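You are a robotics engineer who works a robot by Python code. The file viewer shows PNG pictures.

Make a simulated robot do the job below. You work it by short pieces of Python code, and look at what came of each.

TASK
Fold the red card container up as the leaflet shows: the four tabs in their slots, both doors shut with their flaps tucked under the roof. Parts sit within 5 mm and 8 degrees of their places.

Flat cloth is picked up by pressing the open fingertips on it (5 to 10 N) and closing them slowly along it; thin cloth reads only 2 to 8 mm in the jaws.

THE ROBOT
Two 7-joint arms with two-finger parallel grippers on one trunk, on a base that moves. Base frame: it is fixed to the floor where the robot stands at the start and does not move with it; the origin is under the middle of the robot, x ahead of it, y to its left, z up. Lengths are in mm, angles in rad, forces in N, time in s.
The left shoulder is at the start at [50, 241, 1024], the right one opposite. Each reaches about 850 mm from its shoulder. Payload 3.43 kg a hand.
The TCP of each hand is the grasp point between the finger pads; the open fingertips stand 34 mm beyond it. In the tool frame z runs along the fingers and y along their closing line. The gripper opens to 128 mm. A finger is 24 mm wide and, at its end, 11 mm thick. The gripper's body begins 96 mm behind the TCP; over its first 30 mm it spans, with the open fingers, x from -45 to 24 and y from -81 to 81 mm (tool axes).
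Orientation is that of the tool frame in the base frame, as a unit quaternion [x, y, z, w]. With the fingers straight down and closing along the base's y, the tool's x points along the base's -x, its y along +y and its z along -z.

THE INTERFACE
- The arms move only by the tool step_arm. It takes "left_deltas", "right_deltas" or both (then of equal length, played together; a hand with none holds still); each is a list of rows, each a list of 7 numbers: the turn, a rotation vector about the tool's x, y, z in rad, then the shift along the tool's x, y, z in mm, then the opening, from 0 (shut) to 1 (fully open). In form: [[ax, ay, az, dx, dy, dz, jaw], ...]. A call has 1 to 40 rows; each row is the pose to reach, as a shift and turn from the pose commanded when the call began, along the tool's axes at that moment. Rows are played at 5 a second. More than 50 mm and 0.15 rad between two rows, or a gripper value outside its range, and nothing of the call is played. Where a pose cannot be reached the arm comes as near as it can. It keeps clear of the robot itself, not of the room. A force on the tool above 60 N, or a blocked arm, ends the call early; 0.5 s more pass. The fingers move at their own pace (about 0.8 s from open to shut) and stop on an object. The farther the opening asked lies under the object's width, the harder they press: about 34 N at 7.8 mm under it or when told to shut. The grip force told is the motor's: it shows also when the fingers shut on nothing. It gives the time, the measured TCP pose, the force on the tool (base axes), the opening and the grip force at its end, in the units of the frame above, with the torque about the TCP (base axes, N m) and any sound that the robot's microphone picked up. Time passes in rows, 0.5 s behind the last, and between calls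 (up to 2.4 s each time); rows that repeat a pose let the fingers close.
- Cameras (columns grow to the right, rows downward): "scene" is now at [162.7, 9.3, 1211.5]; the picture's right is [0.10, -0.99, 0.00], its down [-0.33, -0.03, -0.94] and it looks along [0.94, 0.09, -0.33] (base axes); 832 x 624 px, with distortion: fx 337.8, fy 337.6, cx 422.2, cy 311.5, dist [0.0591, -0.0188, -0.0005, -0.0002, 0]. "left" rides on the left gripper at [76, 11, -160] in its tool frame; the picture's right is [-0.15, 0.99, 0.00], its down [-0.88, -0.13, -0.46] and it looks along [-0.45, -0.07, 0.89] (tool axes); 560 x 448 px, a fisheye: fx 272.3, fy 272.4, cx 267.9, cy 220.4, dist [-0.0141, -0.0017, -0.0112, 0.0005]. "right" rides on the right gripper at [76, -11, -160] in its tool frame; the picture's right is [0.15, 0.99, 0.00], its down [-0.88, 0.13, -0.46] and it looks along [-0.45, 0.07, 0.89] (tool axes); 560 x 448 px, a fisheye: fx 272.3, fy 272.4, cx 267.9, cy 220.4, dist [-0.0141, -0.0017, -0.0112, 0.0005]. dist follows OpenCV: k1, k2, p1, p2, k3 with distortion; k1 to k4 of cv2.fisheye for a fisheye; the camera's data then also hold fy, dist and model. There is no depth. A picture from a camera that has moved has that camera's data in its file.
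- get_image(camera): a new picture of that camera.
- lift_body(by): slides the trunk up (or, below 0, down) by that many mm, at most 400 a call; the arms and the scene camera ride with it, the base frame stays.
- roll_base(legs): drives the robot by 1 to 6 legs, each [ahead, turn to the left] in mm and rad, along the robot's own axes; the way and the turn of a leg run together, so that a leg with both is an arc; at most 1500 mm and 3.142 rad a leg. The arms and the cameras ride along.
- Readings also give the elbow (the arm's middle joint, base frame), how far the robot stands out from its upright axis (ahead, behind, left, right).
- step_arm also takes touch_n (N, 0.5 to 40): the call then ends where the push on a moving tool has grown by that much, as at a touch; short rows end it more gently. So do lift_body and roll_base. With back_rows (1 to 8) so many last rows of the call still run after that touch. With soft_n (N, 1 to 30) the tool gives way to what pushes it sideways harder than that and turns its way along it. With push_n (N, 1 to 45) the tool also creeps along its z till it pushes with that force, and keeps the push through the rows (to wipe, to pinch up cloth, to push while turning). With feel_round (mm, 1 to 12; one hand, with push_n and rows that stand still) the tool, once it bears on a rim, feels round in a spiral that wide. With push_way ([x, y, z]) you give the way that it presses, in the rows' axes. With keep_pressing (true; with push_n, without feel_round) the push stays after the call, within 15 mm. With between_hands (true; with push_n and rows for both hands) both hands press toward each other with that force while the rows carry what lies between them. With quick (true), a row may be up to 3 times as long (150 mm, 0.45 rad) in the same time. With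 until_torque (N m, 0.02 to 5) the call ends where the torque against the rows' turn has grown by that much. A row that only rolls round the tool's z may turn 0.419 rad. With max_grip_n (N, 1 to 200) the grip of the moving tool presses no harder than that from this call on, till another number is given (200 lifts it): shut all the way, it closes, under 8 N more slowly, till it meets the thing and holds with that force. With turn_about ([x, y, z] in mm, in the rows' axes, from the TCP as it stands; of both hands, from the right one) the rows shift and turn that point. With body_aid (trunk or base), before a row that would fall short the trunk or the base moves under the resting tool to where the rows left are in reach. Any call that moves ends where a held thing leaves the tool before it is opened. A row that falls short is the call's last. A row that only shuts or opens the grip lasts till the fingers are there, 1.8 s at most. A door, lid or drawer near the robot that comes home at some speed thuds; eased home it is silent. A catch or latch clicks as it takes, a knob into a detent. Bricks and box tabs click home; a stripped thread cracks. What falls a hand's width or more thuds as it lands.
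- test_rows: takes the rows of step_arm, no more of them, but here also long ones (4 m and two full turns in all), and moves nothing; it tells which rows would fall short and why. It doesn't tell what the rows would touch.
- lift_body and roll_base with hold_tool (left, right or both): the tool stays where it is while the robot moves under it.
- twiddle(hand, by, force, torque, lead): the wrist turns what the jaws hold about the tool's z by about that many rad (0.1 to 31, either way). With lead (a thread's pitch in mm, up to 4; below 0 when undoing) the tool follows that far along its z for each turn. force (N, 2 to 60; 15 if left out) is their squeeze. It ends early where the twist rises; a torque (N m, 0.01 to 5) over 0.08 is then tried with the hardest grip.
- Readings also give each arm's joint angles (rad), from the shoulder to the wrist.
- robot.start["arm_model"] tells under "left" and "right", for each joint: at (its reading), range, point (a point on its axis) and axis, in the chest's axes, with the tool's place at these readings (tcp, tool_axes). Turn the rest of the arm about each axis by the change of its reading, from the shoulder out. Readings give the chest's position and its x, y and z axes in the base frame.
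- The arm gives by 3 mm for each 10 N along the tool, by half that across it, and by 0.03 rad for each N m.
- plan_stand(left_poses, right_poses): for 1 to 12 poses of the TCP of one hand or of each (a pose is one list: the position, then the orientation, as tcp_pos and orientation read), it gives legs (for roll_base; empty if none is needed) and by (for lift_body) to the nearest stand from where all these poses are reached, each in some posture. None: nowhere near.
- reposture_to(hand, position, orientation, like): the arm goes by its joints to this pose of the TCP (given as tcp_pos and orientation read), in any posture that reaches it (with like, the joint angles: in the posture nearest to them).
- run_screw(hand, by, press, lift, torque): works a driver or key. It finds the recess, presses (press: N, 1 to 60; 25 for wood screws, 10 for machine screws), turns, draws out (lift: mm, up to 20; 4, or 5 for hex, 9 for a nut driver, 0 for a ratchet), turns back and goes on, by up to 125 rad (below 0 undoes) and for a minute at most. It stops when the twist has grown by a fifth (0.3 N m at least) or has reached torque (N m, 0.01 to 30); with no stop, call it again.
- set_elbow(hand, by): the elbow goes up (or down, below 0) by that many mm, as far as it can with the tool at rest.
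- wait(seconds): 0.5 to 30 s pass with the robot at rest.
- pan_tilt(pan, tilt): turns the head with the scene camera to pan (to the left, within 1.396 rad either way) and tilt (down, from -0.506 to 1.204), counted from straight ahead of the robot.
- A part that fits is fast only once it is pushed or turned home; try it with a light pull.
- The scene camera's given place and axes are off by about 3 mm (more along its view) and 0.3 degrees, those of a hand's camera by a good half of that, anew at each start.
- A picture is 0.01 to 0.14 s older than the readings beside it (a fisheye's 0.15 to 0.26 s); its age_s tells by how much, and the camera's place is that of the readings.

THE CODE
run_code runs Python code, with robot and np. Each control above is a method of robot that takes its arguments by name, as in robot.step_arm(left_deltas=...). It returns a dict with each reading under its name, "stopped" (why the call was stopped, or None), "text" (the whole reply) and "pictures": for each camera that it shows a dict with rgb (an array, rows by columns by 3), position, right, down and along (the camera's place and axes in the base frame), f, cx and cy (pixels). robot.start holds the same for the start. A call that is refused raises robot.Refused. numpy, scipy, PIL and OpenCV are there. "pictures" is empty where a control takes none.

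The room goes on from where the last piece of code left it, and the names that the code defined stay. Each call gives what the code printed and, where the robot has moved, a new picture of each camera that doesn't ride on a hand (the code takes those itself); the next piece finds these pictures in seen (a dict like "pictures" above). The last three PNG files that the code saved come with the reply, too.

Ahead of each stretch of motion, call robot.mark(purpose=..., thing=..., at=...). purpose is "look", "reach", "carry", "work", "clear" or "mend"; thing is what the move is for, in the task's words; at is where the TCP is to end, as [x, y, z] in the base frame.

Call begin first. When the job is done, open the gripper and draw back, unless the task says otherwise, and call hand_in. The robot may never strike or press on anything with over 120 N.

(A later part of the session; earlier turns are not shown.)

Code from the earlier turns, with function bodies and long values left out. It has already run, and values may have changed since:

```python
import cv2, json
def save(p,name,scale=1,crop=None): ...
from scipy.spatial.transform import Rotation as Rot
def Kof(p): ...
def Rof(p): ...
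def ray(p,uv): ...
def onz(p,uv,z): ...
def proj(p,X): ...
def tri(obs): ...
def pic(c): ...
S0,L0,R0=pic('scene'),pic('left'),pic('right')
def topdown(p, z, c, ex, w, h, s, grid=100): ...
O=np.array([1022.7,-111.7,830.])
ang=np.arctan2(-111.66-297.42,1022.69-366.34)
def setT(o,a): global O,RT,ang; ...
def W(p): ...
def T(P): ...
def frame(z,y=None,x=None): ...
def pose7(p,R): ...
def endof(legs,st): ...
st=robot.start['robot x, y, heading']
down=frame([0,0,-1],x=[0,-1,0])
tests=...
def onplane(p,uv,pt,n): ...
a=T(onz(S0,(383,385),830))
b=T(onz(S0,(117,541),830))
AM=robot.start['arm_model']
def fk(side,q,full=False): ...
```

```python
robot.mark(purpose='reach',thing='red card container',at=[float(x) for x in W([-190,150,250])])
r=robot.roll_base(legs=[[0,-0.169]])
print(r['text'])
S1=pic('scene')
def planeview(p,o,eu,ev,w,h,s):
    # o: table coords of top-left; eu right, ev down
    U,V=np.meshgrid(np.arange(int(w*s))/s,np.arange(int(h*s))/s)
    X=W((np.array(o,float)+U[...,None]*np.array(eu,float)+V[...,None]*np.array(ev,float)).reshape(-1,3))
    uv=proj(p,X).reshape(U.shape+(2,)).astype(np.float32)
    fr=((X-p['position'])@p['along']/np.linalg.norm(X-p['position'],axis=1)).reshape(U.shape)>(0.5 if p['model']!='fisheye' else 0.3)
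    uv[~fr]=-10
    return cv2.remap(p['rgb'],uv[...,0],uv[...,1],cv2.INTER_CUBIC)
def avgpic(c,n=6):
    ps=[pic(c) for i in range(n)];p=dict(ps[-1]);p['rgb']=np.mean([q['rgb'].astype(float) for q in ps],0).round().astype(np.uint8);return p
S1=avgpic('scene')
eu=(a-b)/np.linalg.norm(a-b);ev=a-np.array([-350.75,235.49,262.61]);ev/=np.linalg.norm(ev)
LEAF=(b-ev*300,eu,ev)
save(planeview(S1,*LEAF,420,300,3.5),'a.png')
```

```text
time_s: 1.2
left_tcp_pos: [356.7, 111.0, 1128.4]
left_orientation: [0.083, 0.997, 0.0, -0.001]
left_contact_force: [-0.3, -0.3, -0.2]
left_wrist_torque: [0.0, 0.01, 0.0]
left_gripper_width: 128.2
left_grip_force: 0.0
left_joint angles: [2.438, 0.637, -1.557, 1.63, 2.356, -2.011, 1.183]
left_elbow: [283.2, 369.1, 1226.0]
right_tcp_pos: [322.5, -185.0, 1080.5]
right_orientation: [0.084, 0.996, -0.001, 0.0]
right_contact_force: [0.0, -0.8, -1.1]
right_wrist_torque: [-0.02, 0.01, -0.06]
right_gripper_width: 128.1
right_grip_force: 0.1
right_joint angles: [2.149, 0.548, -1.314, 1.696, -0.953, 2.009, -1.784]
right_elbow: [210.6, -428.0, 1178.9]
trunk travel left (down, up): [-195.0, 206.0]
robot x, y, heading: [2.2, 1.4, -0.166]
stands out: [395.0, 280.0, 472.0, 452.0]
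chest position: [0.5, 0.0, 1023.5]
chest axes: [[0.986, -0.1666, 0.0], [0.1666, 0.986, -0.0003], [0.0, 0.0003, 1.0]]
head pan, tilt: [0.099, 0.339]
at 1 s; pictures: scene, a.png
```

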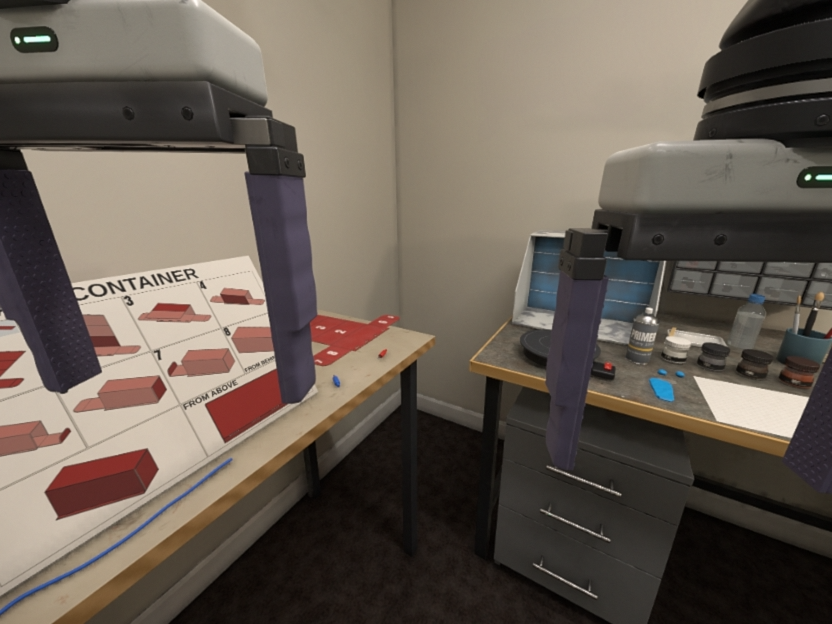

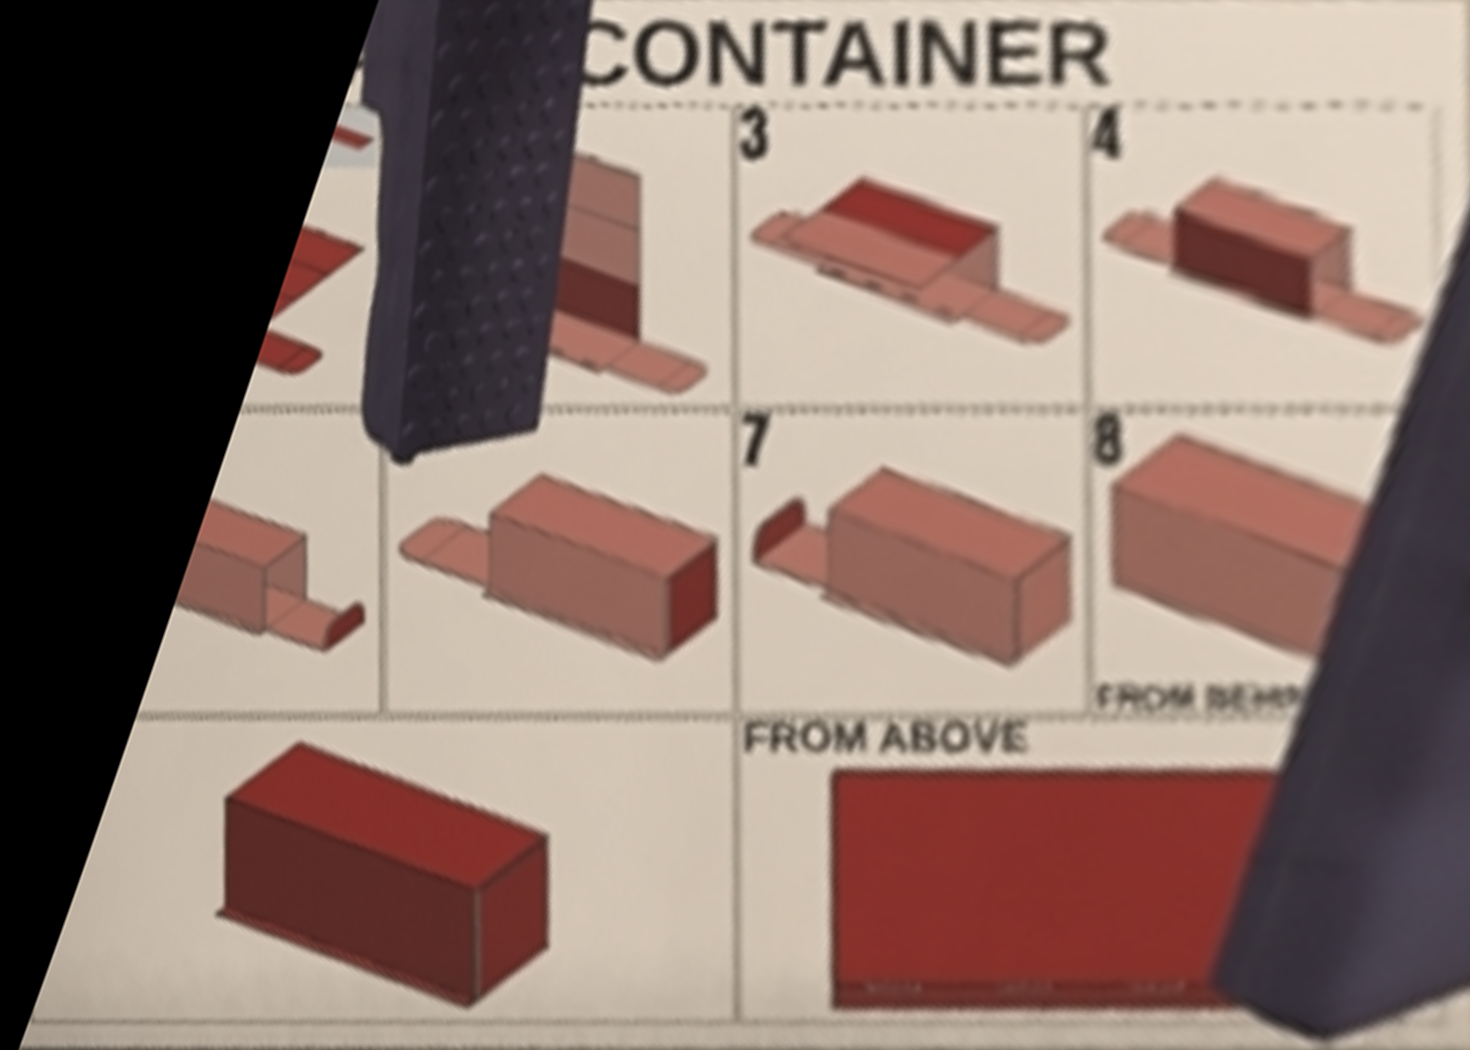

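```python
from scipy.optimize import least_squares
st=r['robot x, y, heading'];tgt=W([-300,-182,0]);hf=ang+np.pi/2
t1=-0.15;t2=hf-st[2]-t1
sol=least_squares(lambda x:np.array(endof([[x[0],t1],[x[1],t2]],st)[:2])-tgt[:2],[500,200]).x
print(sol)
r=robot.roll_base(legs=[[float(sol[0]),t1],[float(sol[1]),float(t2)]])
print(r['text'])
st=r['robot x, y, heading'];print(T([st[0],st[1],830]),np.degrees(st[2]-ang))
robot.mark(purpose='look',thing='red card container',at=r['right_tcp_pos'])
r=robot.pan_tilt(pan=-0.6,tilt=0.85)
L1=avgpic('left');R1=avgpic('right');S2=avgpic('scene')
save(L1,'a.png',2);save(R1,'b.png',2)
```

```text
[595.98 104.82]
time_s: 8.1
left_tcp_pos: [704.6, 261.1, 1128.0]
left_orientation: [-0.48, 0.877, -0.001, 0.0]
left_contact_force: [0.4, 0.3, -0.2]
left_wrist_torque: [-0.01, -0.03, 0.03]
left_gripper_width: 128.2
left_grip_force: 0.1
left_joint angles: [2.436, 0.639, -1.557, 1.63, 2.354, -2.011, 1.183]
left_elbow: [442.0, 294.7, 1223.6]
right_tcp_pos: [966.6, 113.7, 1081.7]
right_orientation: [-0.48, 0.877, 0.0, 0.0]
right_contact_force: [-0.3, 0.2, 0.2]
right_wrist_torque: [-0.01, 0.03, -0.01]
right_gripper_width: 128.1
right_grip_force: 0.1
right_joint angles: [2.149, 0.548, -1.314, 1.696, -0.953, 2.011, -1.782]
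right_elbow: [1144.3, -86.7, 1177.5]
trunk travel left (down, up): [-195.0, 206.0]
robot x, y, heading: [668.5, -110.0, 0.997]
stands out: [394.0, 280.0, 471.0, 452.0]
chest position: [669.4, -109.1, 1023.3]
chest axes: [[0.5403, 0.8415, 0.0001], [-0.8415, 0.5403, 0.0], [0.0, 0.0, 1.0]]
head pan, tilt: [0.099, 0.339]
[-301.49 -185.91    0.  ] 89.05773618686459
at 10 s; pictures: scene, a.png, b.png
```

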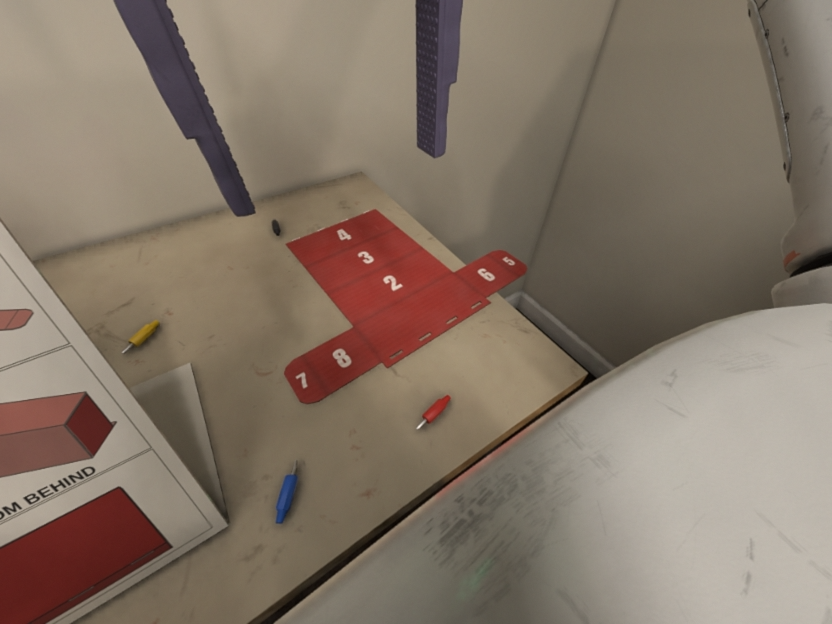

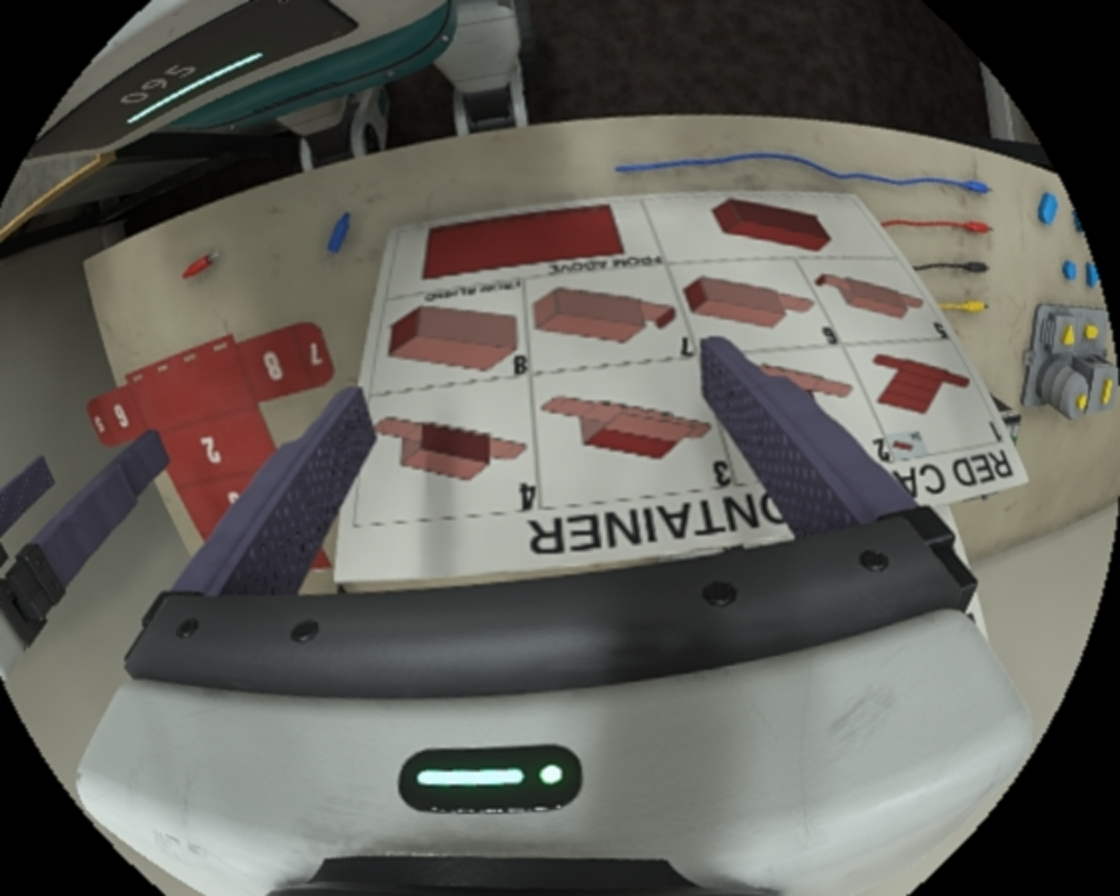

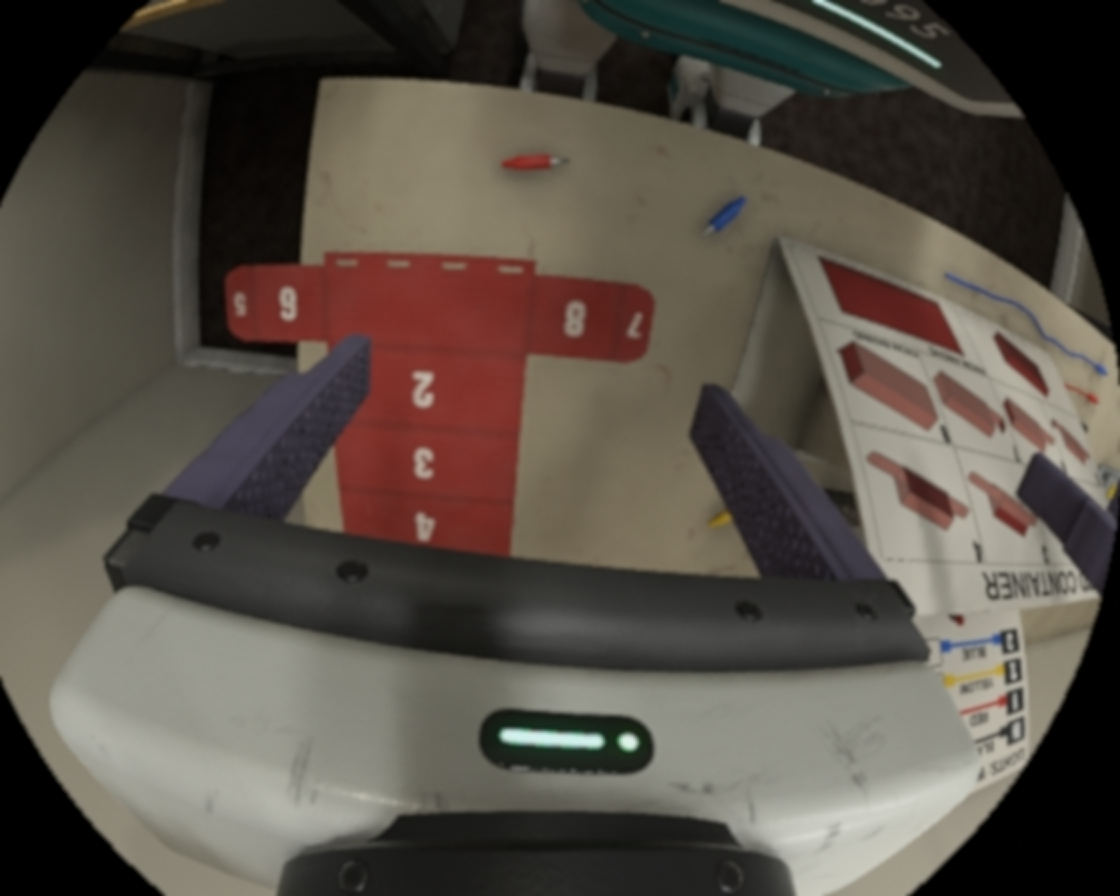

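```python
S2=avgpic('scene',12)
save(S2,'a.png',6,(270,195,540,415))
save(R1,'b.png',6,(100,110,340,290))
save(L1,'c.png',8,(35,150,175,290))
print(T(S2['position']),T(R1['position']),T(L1['position']))
```

```text
[-255.05  -52.09  336.9 ] [-157.67   85.66  409.6 ] [-478.66   73.2   456.7 ]
at 10 s; pictures: a.png, b.png, c.png
```

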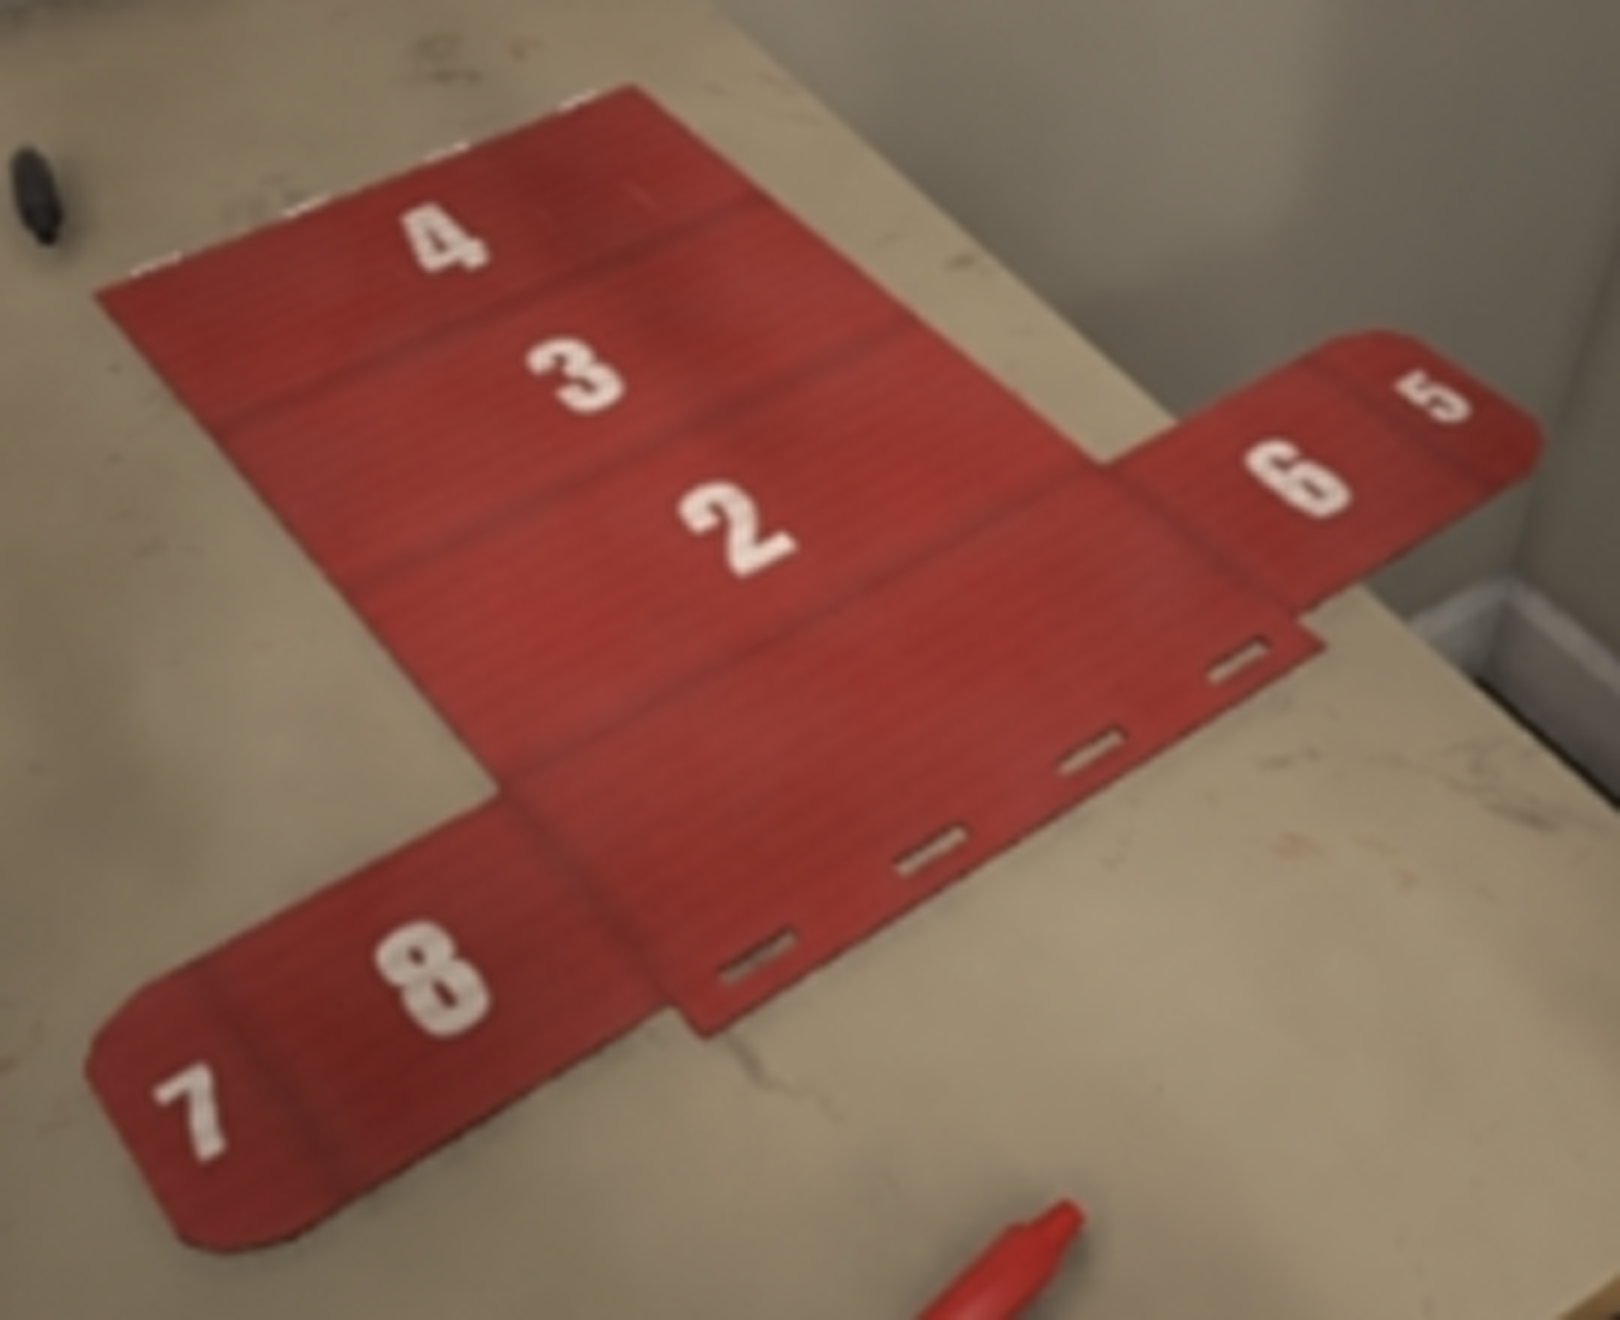

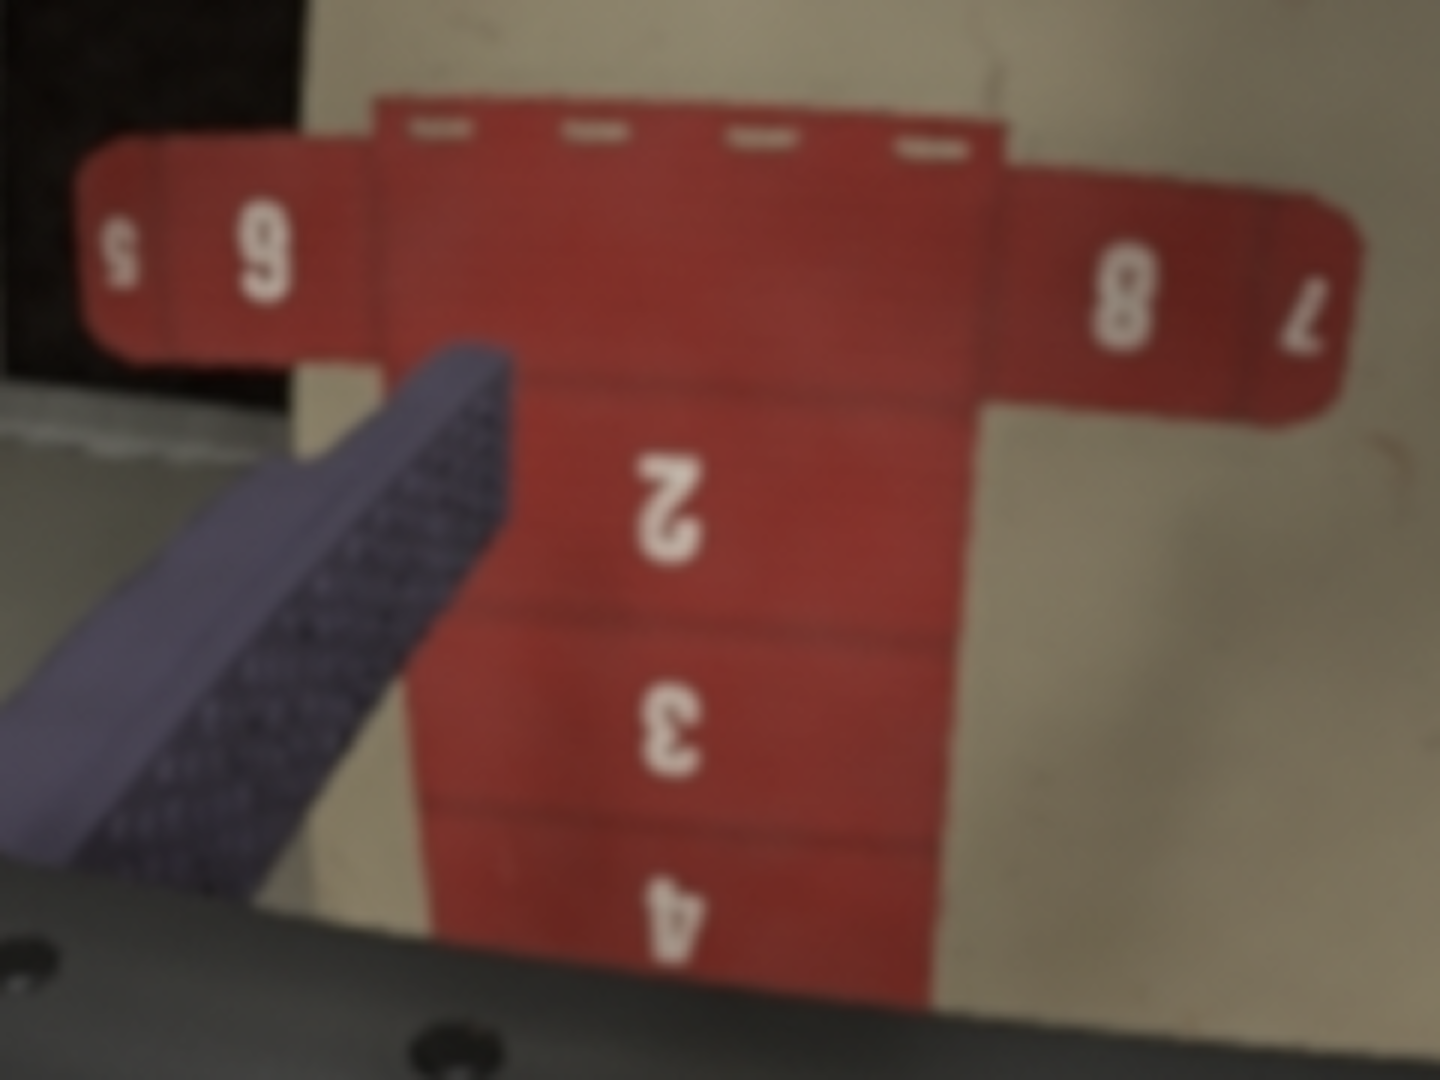

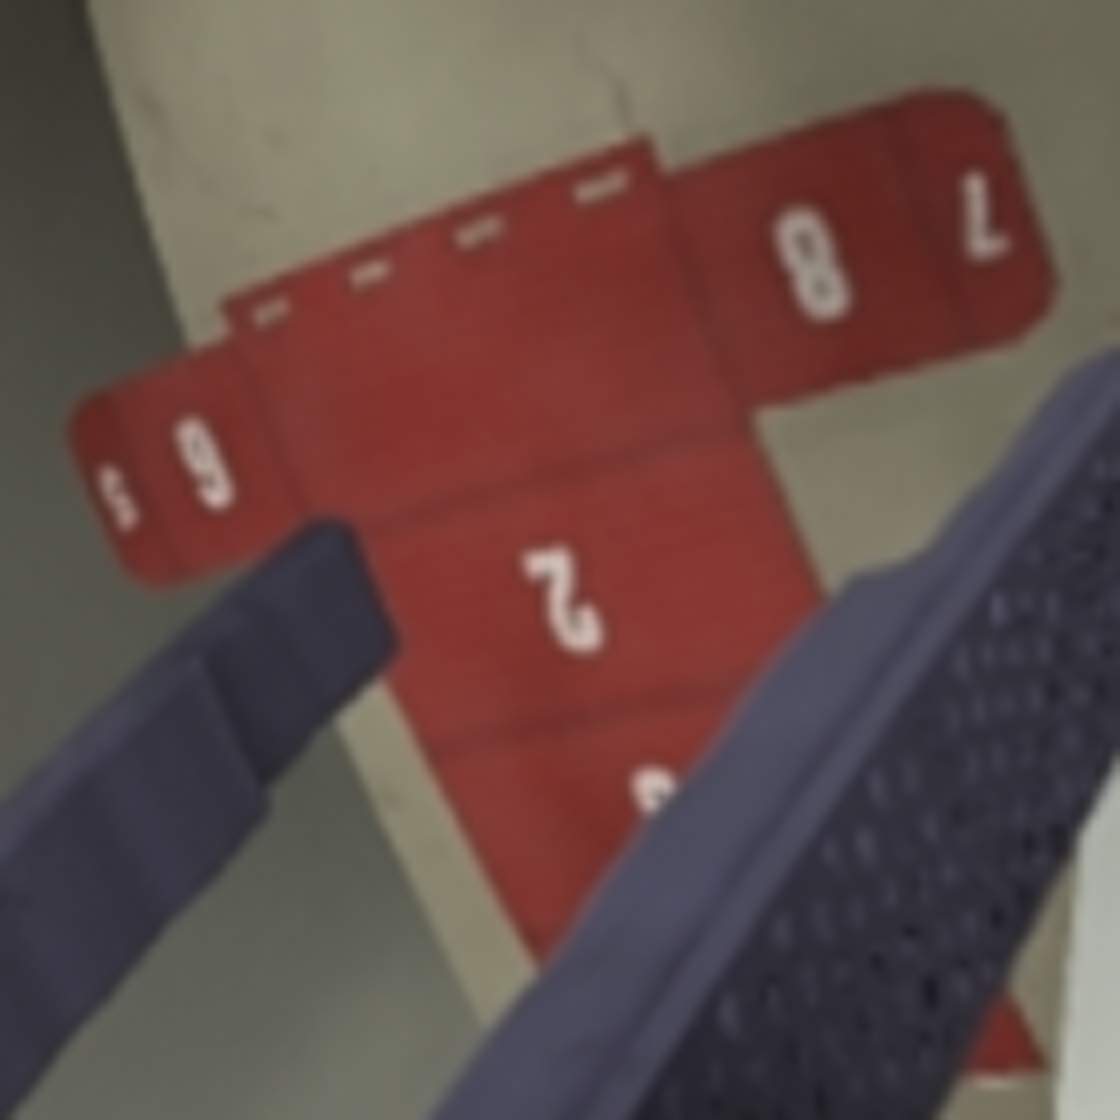

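```python
def cp(uv,s,o): return (np.array(uv,float)+0.5)/s-0.5+np.array(o[:2])
sS=lambda uv:cp(uv,6,(270,195)); sR=lambda uv:cp(uv,6,(100,110)); sL=lambda uv:cp(uv,8,(35,150)); s0=lambda uv:cp(uv,8,(340,290))
F={'lipL':[(706,1036),(1008,123),(650,131),(624,468)],
'lipR':[(1328,645),(373,97),(219,300),(889,309)],
'inL':[(500,790),(980,402),(752,411),(430,411)],
'inR':[(1104,465),(383,364),None,(718,266)],
's1':[(757,955),(932,149),(601,186),None],
's2':[(930,850),(762,138),(479,232),None],
's3':[(1090,751),(595,131),(371,274),None],
's4':[(1237,660),(440,128),(271,312),None],
'n8':[(432,978),(1125,296),(812,263),(451,471)],
'n6':[(1297,479),(266,251),(204,463),(837,253)],
'p4L':[(92,294),None,(1048,1068),None],
'p4R':[(631,82),None,None,(303,156)],
'c23L':[(342,594),(958,641),None,None],
'c23R':[(915,316),None,(428,757),None],
'c34L':[(212,435),(942,845),None,None],
'c34R':[(763,190),(420,802),None,None],
'f7a':[(342,1208),(1272,188),(893,100),None],
'f7b':[(197,960),(1238,427),(978,352),None],
'f5a':[(1492,500),(158,134),(102,383),None],
'f5b':[(1303,356),(170,365),(186,583),None],
}
for k,v in F.items():
    obs=[(p,f(uv)) for p,f,uv in zip([S2,R1,L1,S0],[sS,sR,sL,s0],v) if uv]
    X,e=tri(obs);print(k,T(X),np.round(e,1))
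print('corner',T(tri([(S2,(587,373)),(R1,(160,39.5)),(L1,(41.5,130))])[0]))
```

```text
lipL [-167.13  143.89   -2.42] [1.1 1.2 1.5 1. ]
lipR [  0.66 150.86  -1.24] [1.3 0.3 0.9 0.8]
inL [-171.25  220.82   -2.04] [1.2 2.6 1.7 2.1]
inR [ -3.53 227.    -0.74] [1.4 1.3 0.8]
s1 [-148.5   152.55   -1.3 ] [1.5 0.8 1. ]
s2 [-105.14  154.49   -1.17] [1.1 0.6 0.7]
s3 [-61.33 156.69  -1.78] [1.2 0.5 0.8]
s4 [-19.09 157.98  -0.2 ] [1.1 0.2 0.8]
n8 [-203.62  185.67   -1.48] [1.1 1.8 1.1 1.2]
n6 [ 30.47 194.57   1.66] [1.  0.4 0.7 0.7]
p4L [-182.6   425.75    4.42] [1.2 0.8]
p4R [ -9.49 448.76  -2.36] [0.8 0.4]
c23L [-172.88  286.42    5.71] [2.1 1.7]
c23R [ -8.71 299.61   0.91] [1.2 0.7]
c34L [-175.98  353.15    6.73] [1.9 1.5]
c34R [-16.98 356.65  12.98] [0.8 0.7]
f7a [-236.9   151.04   -4.09] [2.5 1.6 0.6]
f7b [-238.92  216.26   -2.85] [2.  1.1 1. ]
f5a [ 64.96 161.79   1.42] [0.7 0.6 0.8]
f5b [ 63.73 228.94   1.16] [0.9 0.4 0.6]
corner [19.56  7.78 -6.95]
at 10 s; pictures: none, as the robot has not moved
```

```python
def tview(p,z,u0,u1,v0,v1,s,grid=50):
    im=planeview(p,[u0,v1,z],[1,0,0],[0,-1,0],u1-u0,v1-v0,s).copy()
    if grid:
        for u in range(int(np.ceil(u0/grid))*grid,int(u1),grid):
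            for v in range(int(np.ceil(v0/grid))*grid,int(v1),grid):
                cv2.drawMarker(im,(int(round((u-u0)*s)),int(round((v1-v)*s))),(0,255,0),cv2.MARKER_CROSS,7,1)
            cv2.putText(im,str(u),(int((u-u0)*s)-10,12),0,0.4,(0,255,255),1)
        for v in range(int(np.ceil(v0/grid))*grid,int(v1),grid): cv2.putText(im,str(v),(0,int((v1-v)*s)+4),0,0.4,(0,255,255),1)
    return im
save(tview(S2,0,-420,130,-20,580,2.2),'a.png');save(tview(R1,0,-420,130,-20,580,2.2),'b.png');save(tview(L1,0,-420,130,-20,580,2.2),'c.png')
```

```text
at 10 s; pictures: a.png, b.png, c.png
```

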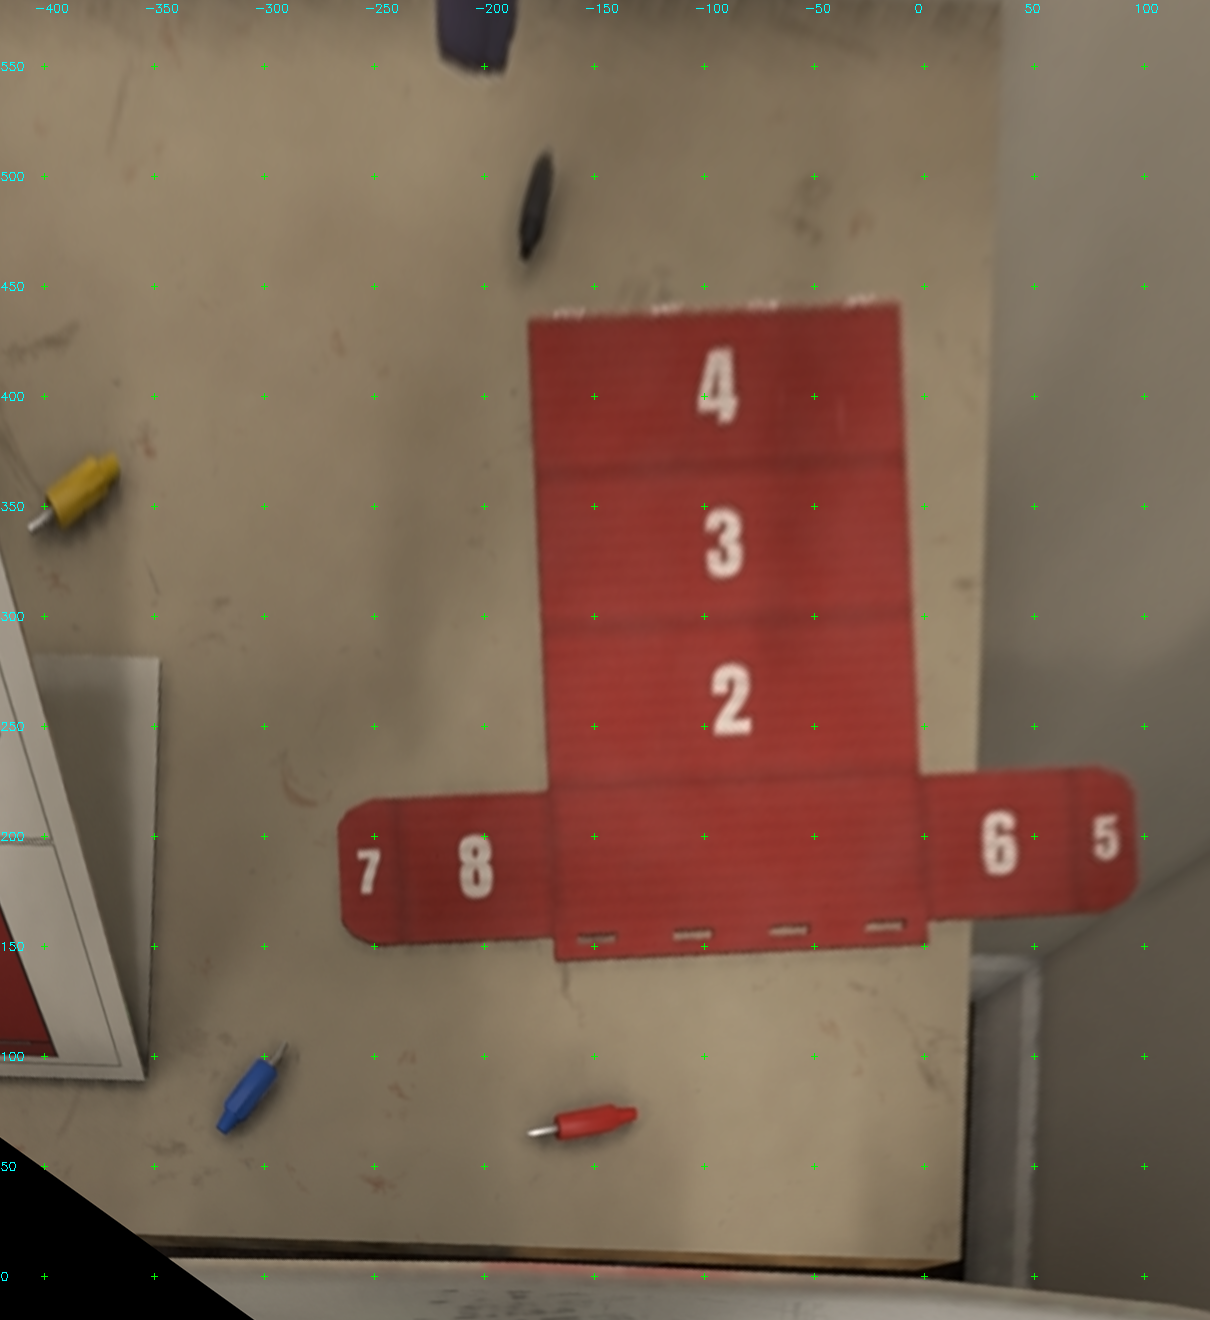

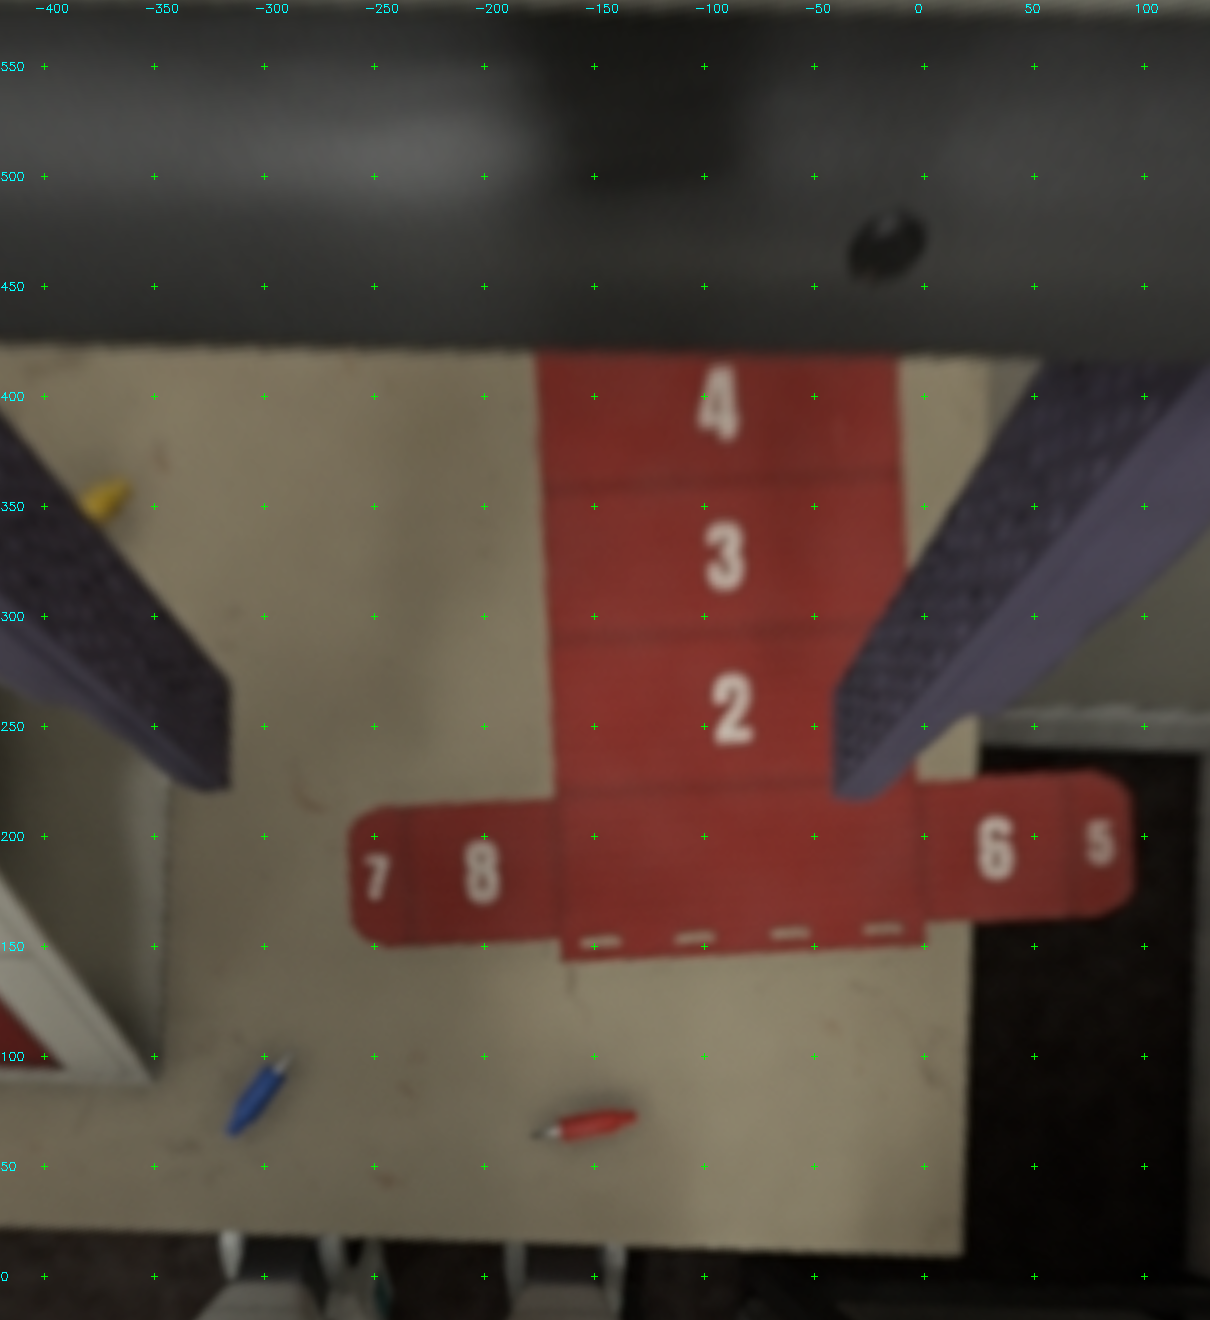

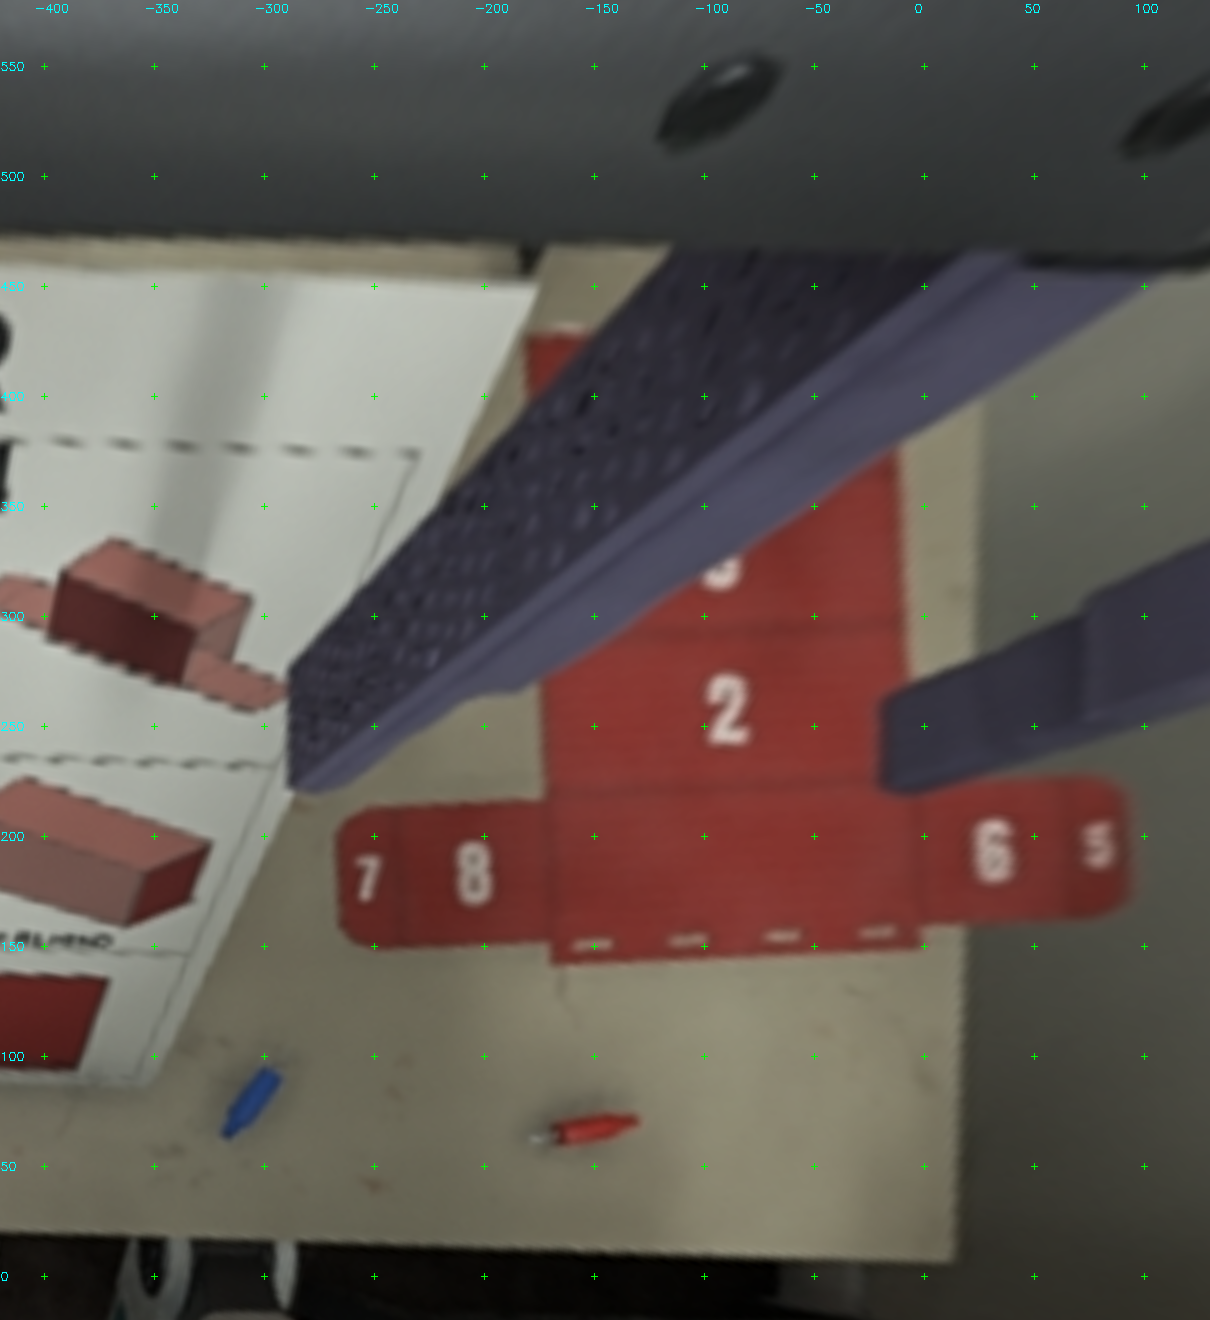

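```python
LEAFW=W([[-354.8,90.5,0],[-350.75,235.5,262.6],[-775.6,102.2,0]])
setT(W([17,9,0]),ang-np.radians(1.7))
print('leaf',T(LEAFW),T(tri([(S0,(329,252)),(L1,(167,291))])[0]))
from scipy.ndimage import map_coordinates
CAL={c:np.zeros(6) for c in ['scene','left','right']}
for p,c in [(S0,'scene'),(S1,'scene'),(S2,'scene'),(L0,'left'),(L1,'left'),(R0,'right'),(R1,'right')]: p['cam']=c
def corr(p,cal=None):
    k=(CAL if cal is None else cal)[p['cam']];R=Rof(p);U,_,Vt=np.linalg.svd(R);R=U@Vt
    q=dict(p);R2=R@Rot.from_rotvec(k[:3]).as_matrix()
    q['right'],q['down'],q['along']=R2.T;q['position']=p['position']+R@k[3:];return q
def shot(c,n=8):
    p=avgpic(c,n);p['cam']=c;return p
def Rz(a): return Rot.from_euler('z',a).as_matrix()
def Rx(a): return Rot.from_euler('x',a).as_matrix()
def Ry(a): return Rot.from_euler('y',a).as_matrix()
def c2t(P,cp_): return np.array(P,float)@Rz(cp_[2]).T+np.array([cp_[0],cp_[1],0])
def feat(p):
    im=p['rgb'].astype(float);return im[...,1]  # green: dark on card, light on table
def redness(p):
    im=p['rgb'].astype(float);return im[...,0]-im[...,1]
def edgepts(p,A,B,n=12,w=4,img=None,mode='edge',minc=4):
    # A,B table coords; returns measured pixel points along the projected edge
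    q=corr(p);img=redness(p) if img is None else img;out=[]
    for t in np.linspace(0,1,n):
        X=A+(B-A)*t;u=proj(q,W(X));d=proj(q,W(X+(B-A)*0.01))-u;d/=np.linalg.norm(d);nn=np.array([-d[1],d[0]])
        s=np.arange(-w-2,w+2.01,0.1)
        if not(8<u[0]<img.shape[1]-8 and 8<u[1]<img.shape[0]-8): continue
        pr=np.mean([map_coordinates(img,[(u[1]+k*d[1])+s*nn[1],(u[0]+k*d[0])+s*nn[0]],order=1) for k in (-1,0,1)],0)
        from scipy.ndimage import gaussian_filter1d as gf
        g=np.abs(gf(pr,7,order=1))*10 if mode=='edge' else gf(pr,12,order=2)*100
        i=20+np.argmax(g[20:-20])
        if g[i]<minc or i in(20,len(s)-21): continue
        out.append(u+s[i]*nn)
    return np.array(out).reshape(-1,2)
def lineres(q,uv,A,B):
    d=ray(q,uv).reshape(-1,3);n=np.cross(W(A)-q['position'],W(B)-q['position']);n/=np.linalg.norm(n)
    return d@n*q['f']
D=dict(L=84.,lip=78.,end=210.,c3=70.,c4=140.,d0=68.,d1=2.,tip=179.,fl=152.,slot=70.,z=0.)
def flatedges(D):
    L=D['L'];z=D['z'];E={}
    E['lip']=([-L+5,-D['lip'],z],[L-5,-D['lip'],z]);E['end']=([-10,D['end'],z],[10,D['end'],z])
    E['endl']=([-53,D['end'],z],[-34,D['end'],z]);E['endr']=([34,D['end'],z],[53,D['end'],z])
    for s,nm in((1,'R'),(-1,'L')):
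        E['side'+nm]=([s*L,6,z],[s*L,D['end']-5,z])
        E['df'+nm]=([s*(L+6),-D['d0'],z],[s*150,-D['d0'],z]);E['db'+nm]=([s*(L+6),-D['d1'],z],[s*150,-D['d1'],z])
        E['tip'+nm]=([s*D['tip'],-50,z],[s*D['tip'],-20,z])
        E['cf'+nm]=([s*D['fl'],-62,z],[s*D['fl'],-8,z])
    E['c2']=([-L+6,0,z],[L-6,0,z]);E['c3']=([-L+6,D['c3'],z],[L-6,D['c3'],z]);E['c4']=([-L+6,D['c4'],z],[L-6,D['c4'],z])
    for i,x in enumerate([-65,-21.7,21.7,65]): E['slot%d'%i]=([x-5,-D['slot'],z-0.8],[x+5,-D['slot'],z-0.8])
    return E
def collect(p,cp_,w=4,skip=()):
    out=[];im=p['rgb'].astype(float)
    occ=cv2.dilate(((im[...,2]>im[...,1]*1.08)&(im[...,2]>im[...,0]*0.85)).astype(np.uint8),np.ones((9,9)))
    lum=im@[0.299,0.587,0.114];rd=redness(p)
    for k,(A,B) in flatedges(D).items():
        if k in skip: continue
        A=c2t(A,cp_);B=c2t(B,cp_);n=max(3,int(np.linalg.norm(A-B)/7))
        if k[0]=='c': uv=edgepts(p,A,B,n,w,lum,'ridge',0.5)
        elif k.startswith('slot'): uv=edgepts(p,A,B,n,min(w,2.5),-lum,'ridge',2)
        else: uv=edgepts(p,A,B,n,w,rd)
        uv=[x for x in uv if not occ[int(round(x[1])),int(round(x[0]))] and rd[int(round(x[1])),int(round(x[0]))]>20]
        if len(uv): out.append((k,np.array(uv)))
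    return out
CP=[np.array([-110.3,211.8,np.radians(4.1)])]
OBS=[(p,0,collect(p,CP[0])) for p in (S2,R1,L1,S0)]
ZPRI=[0,10.]
def bundle(extra=None):
    global D,CAL,CP
    keys=list(D);cams=list(CAL)
    def unpack(x):
        d=dict(zip(keys,x[:len(keys)]));i=len(keys)
        cal={c:x[i+6*j:i+6*j+6]*[.001,.001,.001,1,1,1] for j,c in enumerate(cams)};i+=18
        return d,cal,[v*[1,1,.01] for v in x[i:].reshape(-1,3)]
    def res(x,det=False):
        d,cal,cps=unpack(x);E=flatedges(d);r=[]
        for p,j,ob in OBS:
            q=corr(p,cal);rr=[]
            for k,uv in ob: rr+=list(lineres(q,uv,c2t(E[k][0],cps[j]),c2t(E[k][1],cps[j])))
            rr=np.array(rr)
            if det: print(p['cam'],j,len(rr),'med',np.median(np.abs(rr)).round(2))
            r+=list(np.sign(rr)*np.sqrt(np.log1p((rr/0.4)**2))*0.8)
        for c in cams:
            s=1 if c=='scene' else 0.6
            r+=list(cal[c][:3]/(0.004*s))+list(cal[c][3:]/(np.array([2,2,3.5])*s))
        r.append((d['z']-ZPRI[0])/ZPRI[1])
        if extra: r+=list(extra(cal))
        return np.array(r)
    x0=np.r_[[D[k] for k in keys],np.concatenate([CAL[c]*[1000,1000,1000,1,1,1] for c in cams]),np.concatenate([c*[1,1,100] for c in CP])]
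    s=least_squares(res,x0,diff_step=None);res(s.x,True);D,CAL,CP=unpack(s.x)
    print({k:round(float(v),1) for k,v in D.items()});print({c:(np.degrees(v[:3]),v[3:]) for c,v in CAL.items()});print([(c[:2],np.degrees(c[2]).round(2)) for c in CP])
bundle()
OBS=[(p,0,collect(p,CP[0],2)) for p in (S2,R1,L1,S0)]
bundle()
```

```text
leaf [[-374.05   70.43    0.  ]
 [-374.31  215.49  262.6 ]
 [-795.02   69.65    0.  ]] [-374.11  214.41  262.76]
scene 0 218 med 0.07
right 0 180 med 0.15
left 0 129 med 0.1
scene 0 192 med 0.19
{'L': 84.4, 'lip': 78.3, 'end': 212.3, 'c3': 71.4, 'c4': 142.1, 'd0': 67.5, 'd1': 1.7, 'tip': 182.0, 'fl': 154.8, 'slot': 69.5, 'z': -6.9}
{'scene': (array([-0.14,  0.2 , -0.07]), array([0.44, 2.26, 5.15])), 'left': (array([-0.07,  0.09, -0.01]), array([-0.08,  0.32,  1.18])), 'right': (array([-0.09, -0.01,  0.05]), array([-0.02,  0.62, -3.13]))}
[(array([-107.1 ,  213.96]), np.float64(4.29))]
scene 0 218 med 0.08
right 0 180 med 0.12
left 0 130 med 0.1
scene 0 186 med 0.15
{'L': 84.5, 'lip': 78.4, 'end': 212.5, 'c3': 71.5, 'c4': 142.3, 'd0': 67.6, 'd1': 1.7, 'tip': 182.2, 'fl': 154.8, 'slot': 69.6, 'z': -7.3}
{'scene': (array([-0.15,  0.22, -0.1 ]), array([0.41, 2.16, 4.93])), 'left': (array([-0.08,  0.1 , -0.01]), array([0.03, 0.26, 1.29])), 'right': (array([-0.1 , -0.01,  0.03]), array([-0.11,  0.6 , -3.07]))}
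[(array([-106.89,  214.22]), np.float64(4.31))]
at 10 s; pictures: none, as the robot has not moved
```

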